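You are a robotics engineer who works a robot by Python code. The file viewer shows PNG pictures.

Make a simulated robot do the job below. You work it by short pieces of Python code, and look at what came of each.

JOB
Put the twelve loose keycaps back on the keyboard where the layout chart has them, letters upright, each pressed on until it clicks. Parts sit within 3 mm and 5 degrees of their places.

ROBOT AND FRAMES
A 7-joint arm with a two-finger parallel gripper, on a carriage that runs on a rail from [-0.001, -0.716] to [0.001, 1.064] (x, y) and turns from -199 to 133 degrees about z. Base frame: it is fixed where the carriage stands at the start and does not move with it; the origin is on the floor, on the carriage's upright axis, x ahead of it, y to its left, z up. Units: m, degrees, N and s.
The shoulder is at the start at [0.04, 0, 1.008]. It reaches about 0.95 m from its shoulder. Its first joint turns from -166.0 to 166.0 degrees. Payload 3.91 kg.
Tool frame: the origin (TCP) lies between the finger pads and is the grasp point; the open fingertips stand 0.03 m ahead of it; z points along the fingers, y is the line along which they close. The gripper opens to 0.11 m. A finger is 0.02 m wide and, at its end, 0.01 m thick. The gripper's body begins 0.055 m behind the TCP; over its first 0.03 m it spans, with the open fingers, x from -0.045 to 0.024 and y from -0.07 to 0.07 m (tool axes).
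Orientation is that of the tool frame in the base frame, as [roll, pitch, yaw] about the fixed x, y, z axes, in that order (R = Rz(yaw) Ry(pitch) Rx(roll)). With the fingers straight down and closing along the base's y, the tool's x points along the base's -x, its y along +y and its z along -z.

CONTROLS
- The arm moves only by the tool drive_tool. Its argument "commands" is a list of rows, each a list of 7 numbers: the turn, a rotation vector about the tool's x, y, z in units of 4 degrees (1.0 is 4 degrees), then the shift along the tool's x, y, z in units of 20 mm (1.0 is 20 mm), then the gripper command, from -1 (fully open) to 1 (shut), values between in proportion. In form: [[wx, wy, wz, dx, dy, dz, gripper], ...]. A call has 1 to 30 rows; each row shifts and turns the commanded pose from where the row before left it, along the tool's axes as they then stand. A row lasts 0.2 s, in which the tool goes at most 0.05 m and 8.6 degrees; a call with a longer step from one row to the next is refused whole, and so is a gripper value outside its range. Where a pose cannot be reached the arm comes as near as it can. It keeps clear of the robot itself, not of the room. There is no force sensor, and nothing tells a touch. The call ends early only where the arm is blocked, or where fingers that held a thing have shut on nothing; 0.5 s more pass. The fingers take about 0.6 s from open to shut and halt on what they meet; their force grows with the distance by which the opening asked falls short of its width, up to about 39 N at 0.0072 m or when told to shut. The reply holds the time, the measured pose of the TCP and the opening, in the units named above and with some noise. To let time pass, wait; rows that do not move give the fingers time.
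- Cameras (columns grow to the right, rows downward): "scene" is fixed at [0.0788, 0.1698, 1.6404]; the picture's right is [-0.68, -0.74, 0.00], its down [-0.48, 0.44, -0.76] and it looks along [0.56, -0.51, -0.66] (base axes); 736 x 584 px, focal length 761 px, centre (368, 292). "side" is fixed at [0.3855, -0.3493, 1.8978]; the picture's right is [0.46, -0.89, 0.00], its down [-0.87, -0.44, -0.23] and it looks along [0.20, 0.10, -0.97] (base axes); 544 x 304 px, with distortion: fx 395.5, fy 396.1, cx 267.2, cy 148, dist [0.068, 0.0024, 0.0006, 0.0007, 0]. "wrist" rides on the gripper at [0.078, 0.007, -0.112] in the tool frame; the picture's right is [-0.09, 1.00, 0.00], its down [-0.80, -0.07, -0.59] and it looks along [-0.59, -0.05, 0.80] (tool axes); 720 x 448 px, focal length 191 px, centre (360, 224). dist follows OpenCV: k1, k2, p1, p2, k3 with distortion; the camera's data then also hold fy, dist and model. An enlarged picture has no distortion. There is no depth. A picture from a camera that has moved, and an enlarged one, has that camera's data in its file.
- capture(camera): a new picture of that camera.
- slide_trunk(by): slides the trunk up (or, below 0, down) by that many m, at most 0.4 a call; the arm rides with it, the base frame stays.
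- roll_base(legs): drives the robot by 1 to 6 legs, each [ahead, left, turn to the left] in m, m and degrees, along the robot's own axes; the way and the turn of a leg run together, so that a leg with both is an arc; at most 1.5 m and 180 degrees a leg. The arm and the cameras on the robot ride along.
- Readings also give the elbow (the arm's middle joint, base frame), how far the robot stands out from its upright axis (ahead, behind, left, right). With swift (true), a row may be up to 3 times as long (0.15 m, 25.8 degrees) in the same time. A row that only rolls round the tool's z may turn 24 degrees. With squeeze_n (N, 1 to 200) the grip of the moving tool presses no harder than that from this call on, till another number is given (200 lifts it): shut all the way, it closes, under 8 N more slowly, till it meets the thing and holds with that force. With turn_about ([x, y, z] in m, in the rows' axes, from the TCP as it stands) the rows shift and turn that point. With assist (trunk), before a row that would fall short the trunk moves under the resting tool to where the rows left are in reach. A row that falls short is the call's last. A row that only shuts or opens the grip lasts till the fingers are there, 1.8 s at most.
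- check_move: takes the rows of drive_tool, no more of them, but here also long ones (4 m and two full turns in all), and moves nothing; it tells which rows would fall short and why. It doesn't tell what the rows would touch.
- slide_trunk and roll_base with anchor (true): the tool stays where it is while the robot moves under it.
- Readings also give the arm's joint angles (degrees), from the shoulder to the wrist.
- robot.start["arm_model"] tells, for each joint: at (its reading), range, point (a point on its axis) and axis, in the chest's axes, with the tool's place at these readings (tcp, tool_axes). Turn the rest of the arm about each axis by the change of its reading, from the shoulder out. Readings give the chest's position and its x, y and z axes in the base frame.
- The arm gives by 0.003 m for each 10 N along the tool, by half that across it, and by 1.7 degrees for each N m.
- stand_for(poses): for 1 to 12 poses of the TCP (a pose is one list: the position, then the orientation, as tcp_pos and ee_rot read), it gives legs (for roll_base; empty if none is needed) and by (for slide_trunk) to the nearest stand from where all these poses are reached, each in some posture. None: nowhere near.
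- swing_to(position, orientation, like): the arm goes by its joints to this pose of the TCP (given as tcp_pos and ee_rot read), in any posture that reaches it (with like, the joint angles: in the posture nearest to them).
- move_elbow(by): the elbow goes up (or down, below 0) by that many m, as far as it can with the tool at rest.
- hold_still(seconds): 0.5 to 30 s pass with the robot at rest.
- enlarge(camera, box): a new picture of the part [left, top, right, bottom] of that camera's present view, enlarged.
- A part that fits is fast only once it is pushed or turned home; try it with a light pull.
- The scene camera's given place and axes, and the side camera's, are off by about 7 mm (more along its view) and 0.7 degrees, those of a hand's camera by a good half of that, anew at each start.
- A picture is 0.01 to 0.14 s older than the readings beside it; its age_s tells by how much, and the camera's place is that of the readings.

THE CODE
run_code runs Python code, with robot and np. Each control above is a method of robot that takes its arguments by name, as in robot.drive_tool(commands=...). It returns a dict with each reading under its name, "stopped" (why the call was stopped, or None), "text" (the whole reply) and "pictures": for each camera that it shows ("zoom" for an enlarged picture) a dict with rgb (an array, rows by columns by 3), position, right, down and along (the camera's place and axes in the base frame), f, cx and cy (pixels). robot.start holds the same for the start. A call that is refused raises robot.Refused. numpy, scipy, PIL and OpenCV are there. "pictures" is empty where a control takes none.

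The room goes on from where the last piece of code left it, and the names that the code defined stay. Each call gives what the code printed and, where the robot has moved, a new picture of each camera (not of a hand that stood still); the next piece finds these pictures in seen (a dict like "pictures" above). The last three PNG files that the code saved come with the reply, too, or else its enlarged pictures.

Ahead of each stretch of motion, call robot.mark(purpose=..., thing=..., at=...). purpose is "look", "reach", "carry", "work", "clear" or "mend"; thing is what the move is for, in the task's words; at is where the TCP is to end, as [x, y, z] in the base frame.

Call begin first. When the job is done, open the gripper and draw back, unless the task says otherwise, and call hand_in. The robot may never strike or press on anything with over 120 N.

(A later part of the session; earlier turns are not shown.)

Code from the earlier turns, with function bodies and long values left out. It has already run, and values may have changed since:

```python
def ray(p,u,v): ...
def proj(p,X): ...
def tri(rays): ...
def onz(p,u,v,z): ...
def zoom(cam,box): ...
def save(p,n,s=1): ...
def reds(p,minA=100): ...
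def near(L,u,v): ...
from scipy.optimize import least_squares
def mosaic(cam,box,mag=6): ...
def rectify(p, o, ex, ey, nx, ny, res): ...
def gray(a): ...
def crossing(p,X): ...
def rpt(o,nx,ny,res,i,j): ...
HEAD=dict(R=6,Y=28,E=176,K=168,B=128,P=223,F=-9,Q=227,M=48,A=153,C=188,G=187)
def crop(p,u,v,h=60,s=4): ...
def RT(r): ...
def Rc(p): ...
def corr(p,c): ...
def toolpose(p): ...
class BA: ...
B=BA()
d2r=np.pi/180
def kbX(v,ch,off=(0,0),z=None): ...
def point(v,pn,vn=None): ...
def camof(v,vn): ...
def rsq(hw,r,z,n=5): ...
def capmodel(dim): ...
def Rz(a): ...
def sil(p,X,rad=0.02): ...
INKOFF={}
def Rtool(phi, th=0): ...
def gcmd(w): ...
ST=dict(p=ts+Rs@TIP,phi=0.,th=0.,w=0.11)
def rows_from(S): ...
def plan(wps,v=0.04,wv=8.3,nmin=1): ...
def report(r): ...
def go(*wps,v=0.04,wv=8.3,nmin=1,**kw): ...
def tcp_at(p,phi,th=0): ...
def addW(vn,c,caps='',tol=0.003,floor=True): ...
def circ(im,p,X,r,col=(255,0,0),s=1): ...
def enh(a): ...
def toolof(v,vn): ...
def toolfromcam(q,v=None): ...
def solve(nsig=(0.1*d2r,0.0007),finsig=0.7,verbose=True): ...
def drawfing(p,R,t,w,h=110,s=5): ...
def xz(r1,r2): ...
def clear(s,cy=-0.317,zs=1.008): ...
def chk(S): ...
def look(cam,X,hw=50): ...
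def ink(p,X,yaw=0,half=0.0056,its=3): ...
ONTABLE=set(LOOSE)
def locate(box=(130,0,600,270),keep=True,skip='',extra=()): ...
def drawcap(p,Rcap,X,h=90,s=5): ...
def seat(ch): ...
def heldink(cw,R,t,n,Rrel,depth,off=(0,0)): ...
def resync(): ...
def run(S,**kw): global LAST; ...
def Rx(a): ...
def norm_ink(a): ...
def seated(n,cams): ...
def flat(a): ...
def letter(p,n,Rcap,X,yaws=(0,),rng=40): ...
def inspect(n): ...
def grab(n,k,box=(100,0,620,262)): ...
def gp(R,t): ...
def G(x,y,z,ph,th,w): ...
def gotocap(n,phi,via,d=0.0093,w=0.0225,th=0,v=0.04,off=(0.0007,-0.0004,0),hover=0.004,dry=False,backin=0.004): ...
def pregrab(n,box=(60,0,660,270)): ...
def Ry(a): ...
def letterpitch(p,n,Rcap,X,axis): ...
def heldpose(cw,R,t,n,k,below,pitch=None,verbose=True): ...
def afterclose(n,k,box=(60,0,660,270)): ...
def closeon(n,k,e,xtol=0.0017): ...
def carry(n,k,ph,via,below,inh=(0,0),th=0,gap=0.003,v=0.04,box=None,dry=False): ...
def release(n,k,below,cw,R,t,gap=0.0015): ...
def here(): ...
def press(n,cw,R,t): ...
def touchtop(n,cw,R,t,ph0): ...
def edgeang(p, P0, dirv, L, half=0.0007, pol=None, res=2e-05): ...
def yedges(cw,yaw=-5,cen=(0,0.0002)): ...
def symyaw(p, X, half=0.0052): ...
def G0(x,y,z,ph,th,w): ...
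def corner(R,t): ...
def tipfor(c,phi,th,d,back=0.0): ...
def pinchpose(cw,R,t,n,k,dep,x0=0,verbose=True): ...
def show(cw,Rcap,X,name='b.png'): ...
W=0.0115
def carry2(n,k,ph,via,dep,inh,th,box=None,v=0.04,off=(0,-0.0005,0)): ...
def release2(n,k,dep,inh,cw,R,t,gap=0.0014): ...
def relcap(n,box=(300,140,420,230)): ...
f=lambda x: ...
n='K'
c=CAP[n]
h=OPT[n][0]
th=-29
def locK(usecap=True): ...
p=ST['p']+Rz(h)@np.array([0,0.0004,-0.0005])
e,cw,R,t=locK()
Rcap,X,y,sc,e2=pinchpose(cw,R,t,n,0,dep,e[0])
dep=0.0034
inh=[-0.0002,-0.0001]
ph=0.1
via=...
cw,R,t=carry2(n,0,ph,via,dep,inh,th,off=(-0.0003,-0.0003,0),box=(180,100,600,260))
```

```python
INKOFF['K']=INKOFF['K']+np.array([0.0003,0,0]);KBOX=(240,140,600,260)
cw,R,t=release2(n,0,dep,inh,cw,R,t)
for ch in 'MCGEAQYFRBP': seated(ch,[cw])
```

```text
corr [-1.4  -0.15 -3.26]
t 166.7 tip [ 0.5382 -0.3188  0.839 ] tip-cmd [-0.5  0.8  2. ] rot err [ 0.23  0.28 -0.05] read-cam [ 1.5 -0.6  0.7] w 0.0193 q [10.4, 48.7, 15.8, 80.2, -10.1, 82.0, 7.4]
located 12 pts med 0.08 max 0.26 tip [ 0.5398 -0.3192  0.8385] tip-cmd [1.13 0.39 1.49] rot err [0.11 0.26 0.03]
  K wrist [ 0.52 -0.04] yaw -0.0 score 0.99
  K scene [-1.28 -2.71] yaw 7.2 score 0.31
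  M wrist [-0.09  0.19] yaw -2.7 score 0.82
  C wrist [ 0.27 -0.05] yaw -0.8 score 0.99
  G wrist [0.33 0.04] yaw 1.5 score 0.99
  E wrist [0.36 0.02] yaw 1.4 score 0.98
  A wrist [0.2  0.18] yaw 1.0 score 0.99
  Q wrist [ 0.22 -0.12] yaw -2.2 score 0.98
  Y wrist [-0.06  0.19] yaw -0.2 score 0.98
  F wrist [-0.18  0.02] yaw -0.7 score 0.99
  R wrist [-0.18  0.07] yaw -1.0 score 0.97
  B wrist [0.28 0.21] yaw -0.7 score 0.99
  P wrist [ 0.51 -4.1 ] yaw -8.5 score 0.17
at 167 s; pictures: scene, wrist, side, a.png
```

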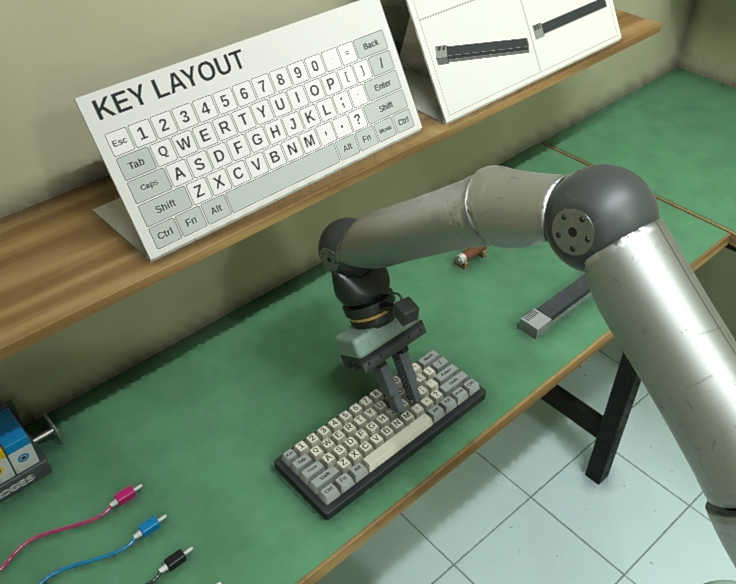

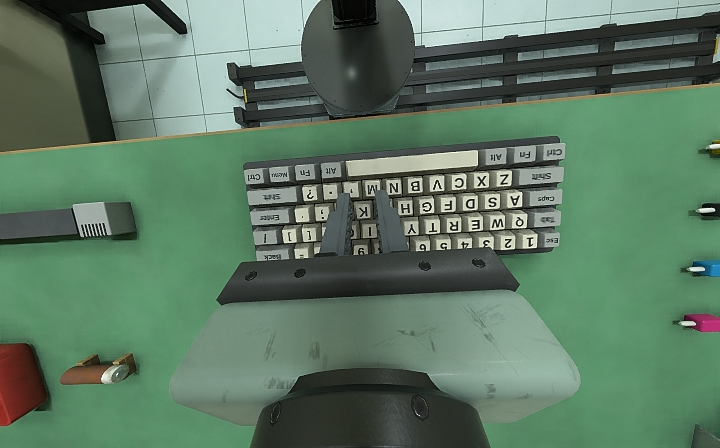

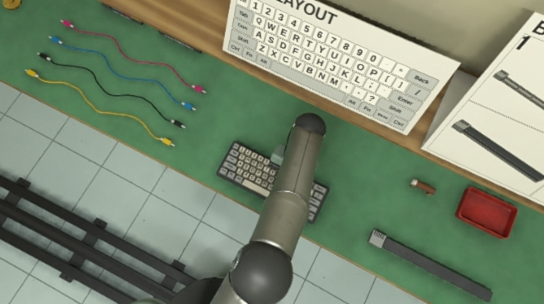

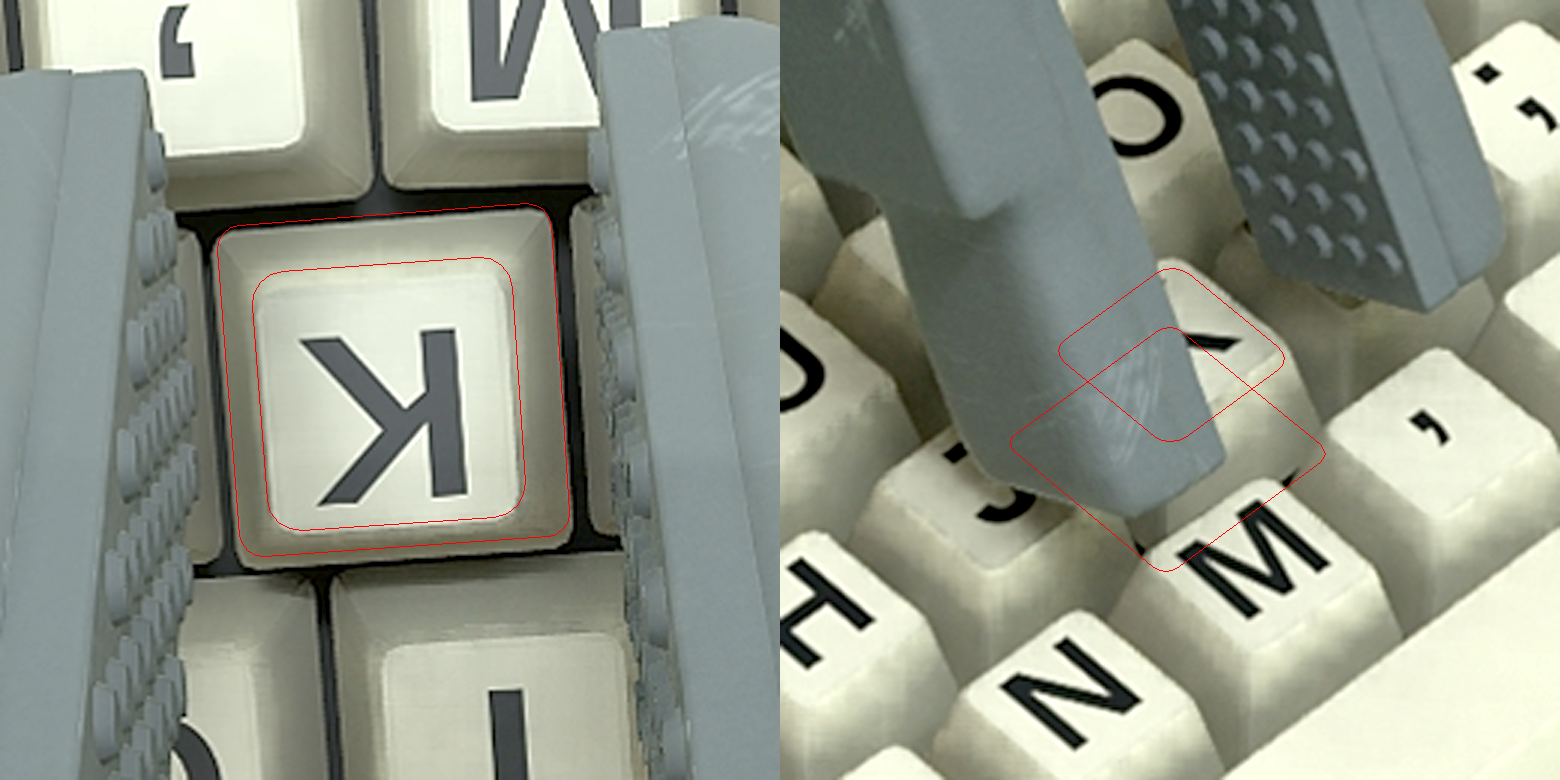

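```python
CWK=cw;KBOX=(240,100,600,260)
press('K',cw,R,t)
```

```text
t 168.5 tip [ 0.5475 -0.3197  0.8309] tip-cmd [0.2 0.6 5.9] rot err [0.2  0.08 0.29] read-cam [0.  1.7 2.8] w 0.0 q [14.0, 34.0, 17.2, 104.8, -13.7, 43.4, 10.5]
located 18 pts med 0.13 max 0.34 tip [ 0.5477 -0.3195  0.8318] tip-cmd [0.44 0.79 6.88] rot err [0.15 0.04 0.17]
PRESSED K tip-seat [-0.69  0.4   0.39]
at 169 s; pictures: scene, wrist, side, 2160_zoom.png, 2161_zoom.png, 2162_zoom.png
```

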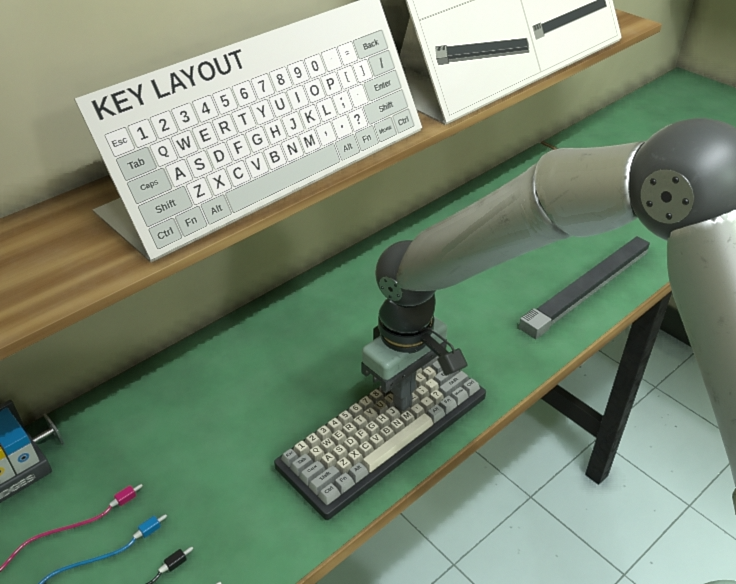

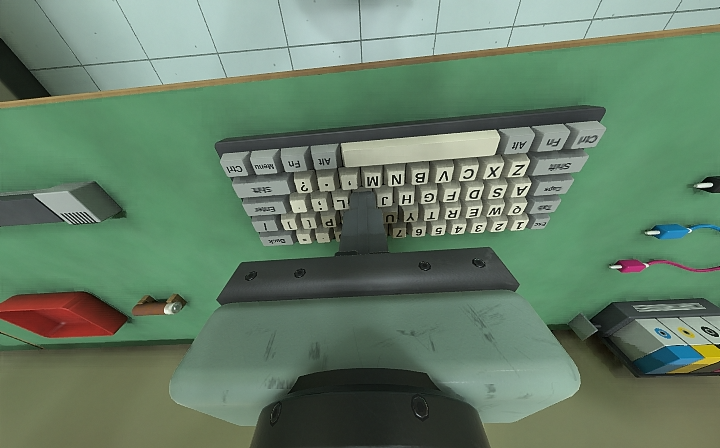

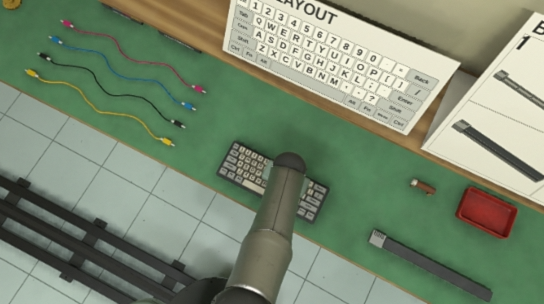

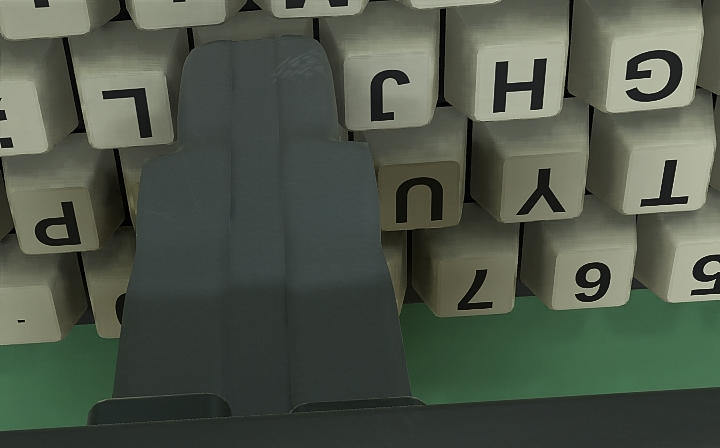

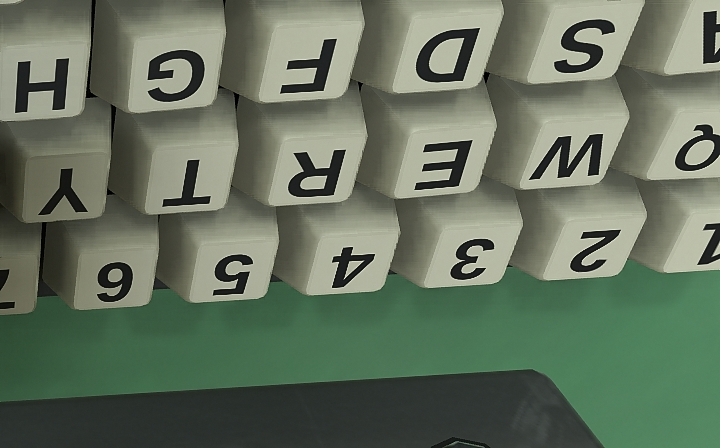

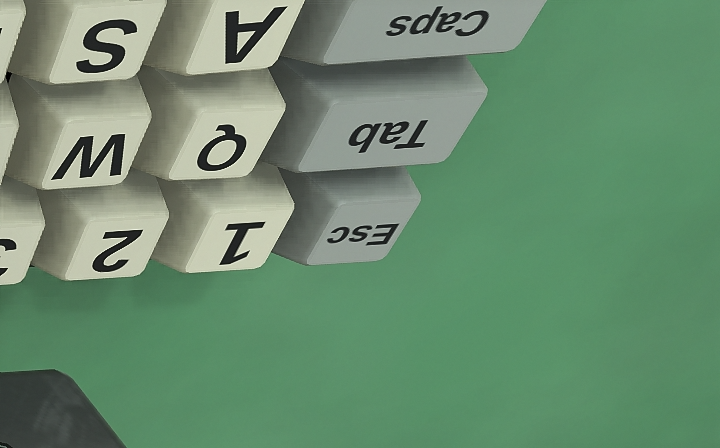

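```python
cw,R,t=locate(box=KBOX,keep=False)
for ch in 'MCGEAQYFRBP': seated(ch,[cw,CWK,look('scene',seat(ch))])
```

```text
located 18 pts med 0.13 max 0.33 tip [ 0.5477 -0.3195  0.8319] tip-cmd [0.44 0.79 6.88] rot err [0.15 0.03 0.17]
  M wrist [-0.05  0.21] yaw -2.5 score 0.97
  M wrist [-0.09  0.19] yaw -2.7 score 0.82
  M scene [-0.23  0.05] yaw -2.4 score 0.99
  3D [-0.26  0.18  0.24] [0.09 0.09]
  C wrist [ 0.26 -0.06] yaw -0.8 score 0.99
  C wrist [ 0.27 -0.05] yaw -0.8 score 0.99
  C scene [ 0.12 -0.22] yaw -0.8 score 1.0
  3D [ 0.19 -0.14  0.1 ] [0.03 0.09 0.12]
  G wrist [0.34 0.04] yaw 1.4 score 0.99
  G wrist [0.33 0.04] yaw 1.5 score 0.99
  G scene [ 0.18 -0.15] yaw 1.4 score 1.0
  3D [ 0.23 -0.04  0.14] [0.04 0.1  0.13]
  E wrist [0.36 0.03] yaw 1.4 score 0.98
  E wrist [0.36 0.02] yaw 1.4 score 0.98
  E scene [ 0.23 -0.14] yaw 1.4 score 0.99
  3D [ 0.26 -0.07  0.12] [0.02 0.08 0.1 ]
  A wrist [0.2  0.18] yaw 1.0 score 0.99
  A wrist [0.2  0.18] yaw 1.0 score 0.99
  A scene [0.06 0.  ] yaw 1.0 score 1.0
  3D [0.11 0.06 0.11] [0.02 0.08 0.1 ]
  Q wrist [ 0.23 -0.11] yaw -2.2 score 0.98
  Q wrist [ 0.22 -0.12] yaw -2.2 score 0.98
  Q scene [ 0.08 -0.3 ] yaw -2.3 score 0.99
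  3D [ 0.12 -0.24  0.12] [0.02 0.08 0.1 ]
  Y wrist [-0.07  0.19] yaw -0.2 score 0.97
  Y wrist [-0.06  0.19] yaw -0.2 score 0.98
  Y scene [-0.23  0.02] yaw -0.1 score 0.99
  3D [-0.19  0.13  0.14] [0.03 0.1  0.12]
  F wrist [-0.18  0.03] yaw -0.7 score 0.98
  F wrist [-0.18  0.02] yaw -0.7 score 0.99
  F scene [-0.32 -0.15] yaw -0.7 score 1.0
  3D [-0.27 -0.06  0.13] [0.03 0.09 0.12]
  R wrist [-0.18  0.08] yaw -1.0 score 0.97
  R wrist [-0.18  0.07] yaw -1.0 score 0.97
  R scene [-0.34 -0.1 ] yaw -1.0 score 0.99
  3D [-0.29 -0.01  0.13] [0.03 0.09 0.11]
  B wrist [0.27 0.21] yaw -0.6 score 0.98
  B wrist [0.28 0.21] yaw -0.7 score 0.99
  B scene [0.12 0.06] yaw -0.6 score 0.99
  3D [0.2  0.15 0.07] [0.05 0.09 0.13]
  P wrist [ 0.15 -0.16] yaw -0.7 score 0.98
  P wrist [ 0.51 -4.1 ] yaw -8.5 score 0.17
  P scene [ 0.66 -1.03] yaw -10.9 score 0.28
at 169 s; pictures: 2184_zoom.png, 2185_zoom.png, 2186_zoom.png
```

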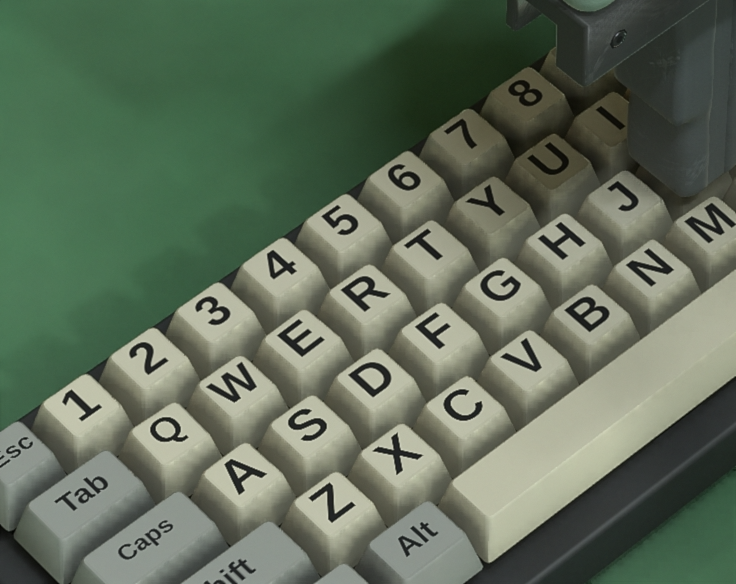

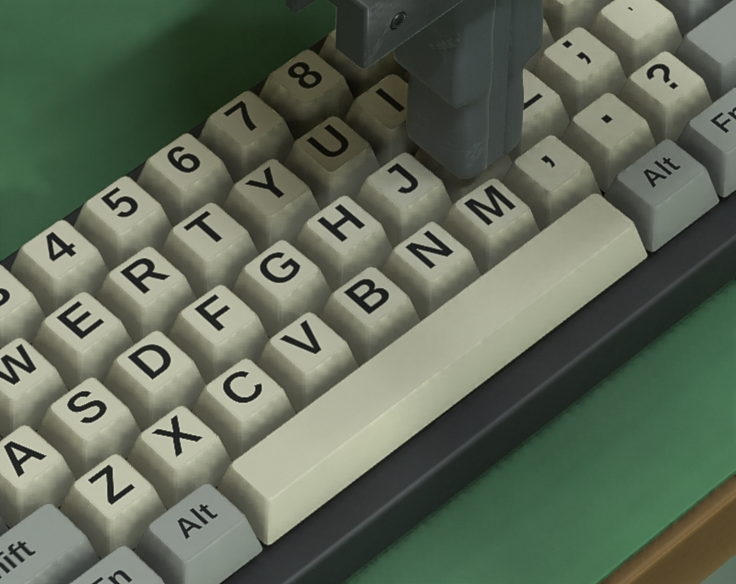

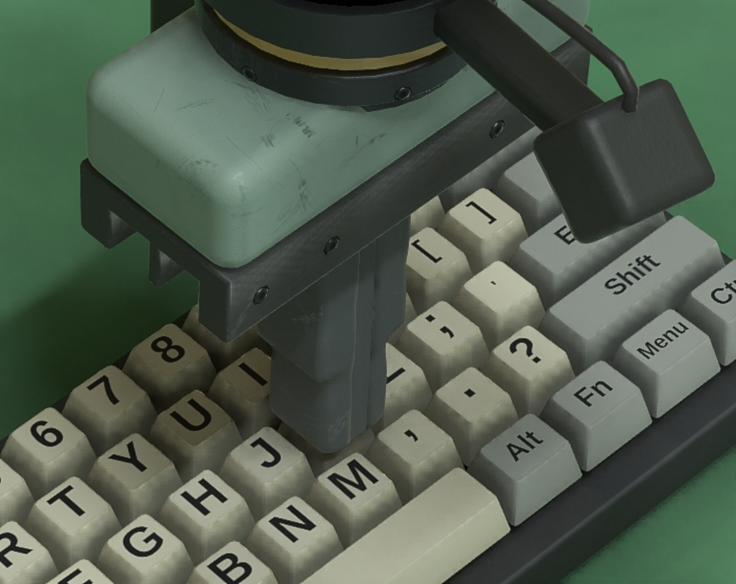

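```python
p=ST['p'].copy();end=np.array([0.535,-0.36,0.96])
S=plan([[p[0],p[1],0.845,ST['phi'],0,0],np.r_[end,0,0,0.11]]);print(chk(S),robot.check_move(commands=rows_from(S))['text'],rows_from(S)[-1])
robot.mark(purpose='clear',thing='keyboard',at=tcp_at(end,0))
run(S)
cw,R,t=locate(box=(240,60,520,240),keep=False)
for ch in 'QERYPAFGKCBM': seated(ch,[cw,look('scene',seat(ch))])
a=robot.enlarge(camera='scene',box=[265,340,495,522])['pictures']['zoom']['rgb']
b=robot.enlarge(camera='scene',box=[70,0,430,286])['pictures']['zoom']['rgb']
save(np.hstack([a,b]),'a.png')
```

```text
{'n': 6, 'reach': np.float64(0.53), 'shelf': np.float64(0.1001), 'wall': np.float64(0.2967)} every row is in reach [0.0, 0.0, 0.004335798014587689, 0.10608693297837694, -0.34460862443155, -0.5310353674029267, -1.0]
t 170.2 tip [ 0.5334 -0.3608  0.9613] tip-cmd [-1.6 -0.8  1.3] rot err [ 0.22 -0.19  0.18] read-cam [0.3 0.6 1.1] w 0.1099 q [20.6, 21.4, 19.0, 100.9, -7.7, 58.9, 1.2]
located 24 pts med 0.07 max 0.2 tip [ 0.5349 -0.3599  0.9607] tip-cmd [-0.05  0.07  0.72] rot err [ 0.17 -0.23  0.25]
  Q wrist [ 0.23 -0.11] yaw -2.2 score 0.98
  Q scene [ 0.08 -0.3 ] yaw -2.3 score 0.99
  3D [ 0.08 -0.24  0.15] [0.08 0.08]
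  E wrist [0.37 0.04] yaw 1.4 score 0.98
  E scene [ 0.23 -0.14] yaw 1.4 score 0.99
  3D [ 0.22 -0.07  0.16] [0.08 0.08]
  R wrist [-0.18  0.09] yaw -0.9 score 0.96
  R scene [-0.34 -0.1 ] yaw -1.0 score 0.99
  3D [-0.34 -0.02  0.17] [0.09 0.09]
  Y wrist [-0.06  0.2 ] yaw -0.2 score 0.97
  Y scene [-0.23  0.02] yaw -0.2 score 0.99
  3D [-0.23  0.12  0.18] [0.09 0.09]
  P wrist [ 0.14 -0.14] yaw -0.9 score 0.98
  P scene [-0.03 -0.31] yaw -0.8 score 0.99
  3D [-0.05 -0.17  0.22] [0.1 0.1]
  A wrist [0.2  0.18] yaw 1.0 score 0.98
  A scene [ 0.06 -0.  ] yaw 1.0 score 1.0
  3D [0.07 0.06 0.14] [0.08 0.08]
  F wrist [-0.18  0.04] yaw -0.7 score 0.98
  F scene [-0.32 -0.15] yaw -0.7 score 1.0
  3D [-0.32 -0.07  0.17] [0.08 0.08]
  G wrist [0.34 0.04] yaw 1.5 score 0.99
  G scene [ 0.18 -0.15] yaw 1.4 score 1.0
  3D [ 0.18 -0.05  0.18] [0.09 0.09]
  K wrist [0.06 0.11] yaw -0.0 score 0.98
  K scene [-0.11 -0.06] yaw -0.1 score 0.99
  3D [-0.1   0.05  0.18] [0.1 0.1]
  C wrist [ 0.26 -0.06] yaw -0.7 score 0.98
  C scene [ 0.12 -0.22] yaw -0.8 score 1.0
  3D [ 0.14 -0.15  0.13] [0.08 0.08]
  B wrist [0.27 0.21] yaw -0.6 score 0.97
  B scene [0.12 0.06] yaw -0.6 score 0.99
  3D [0.14 0.14 0.13] [0.09 0.09]
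  M wrist [-0.06  0.21] yaw -2.4 score 0.97
  M scene [-0.22  0.05] yaw -2.3 score 0.99
  3D [-0.2   0.15  0.14] [0.1 0.1]
at 170 s; pictures: scene, wrist, side, a.png
```

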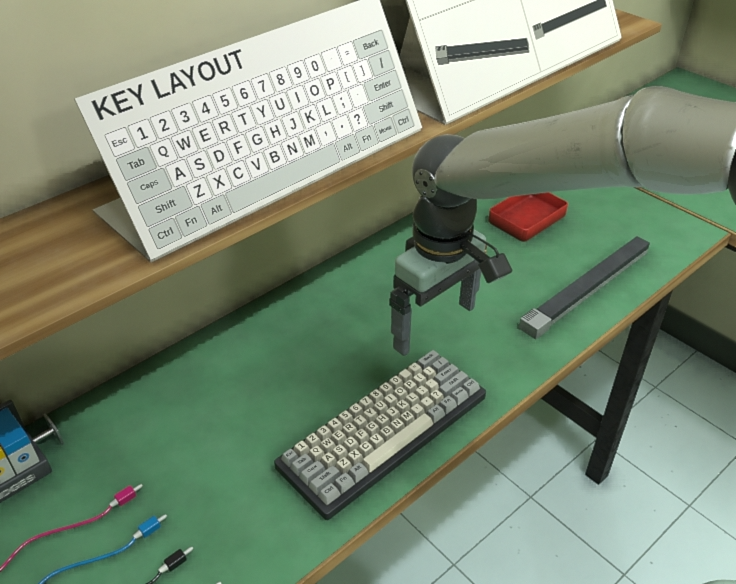

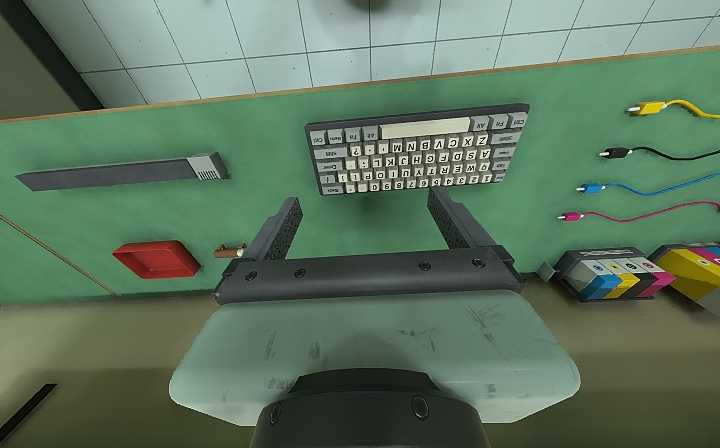

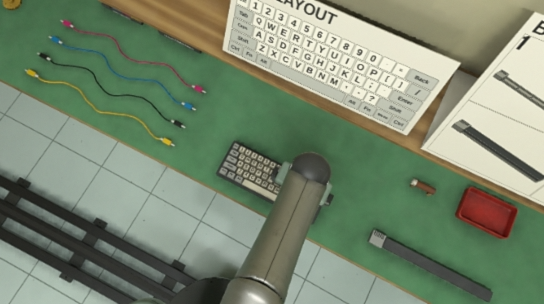

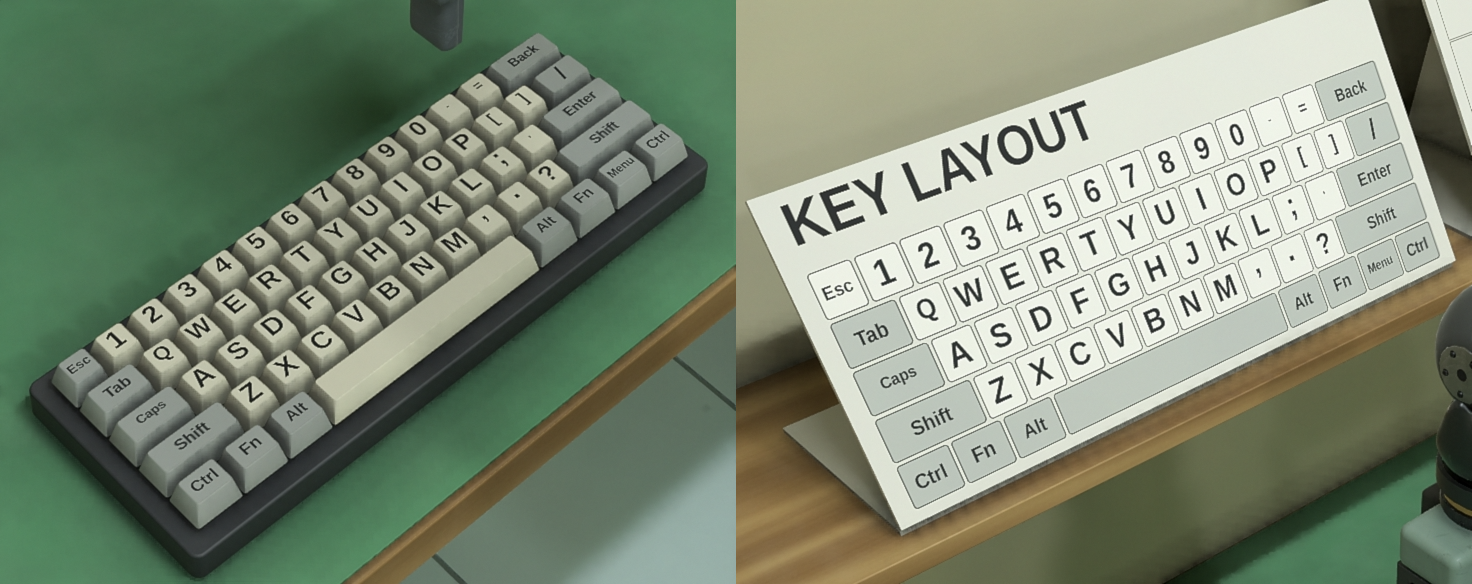

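Request:
hand_in()

```text
Handed in.
```

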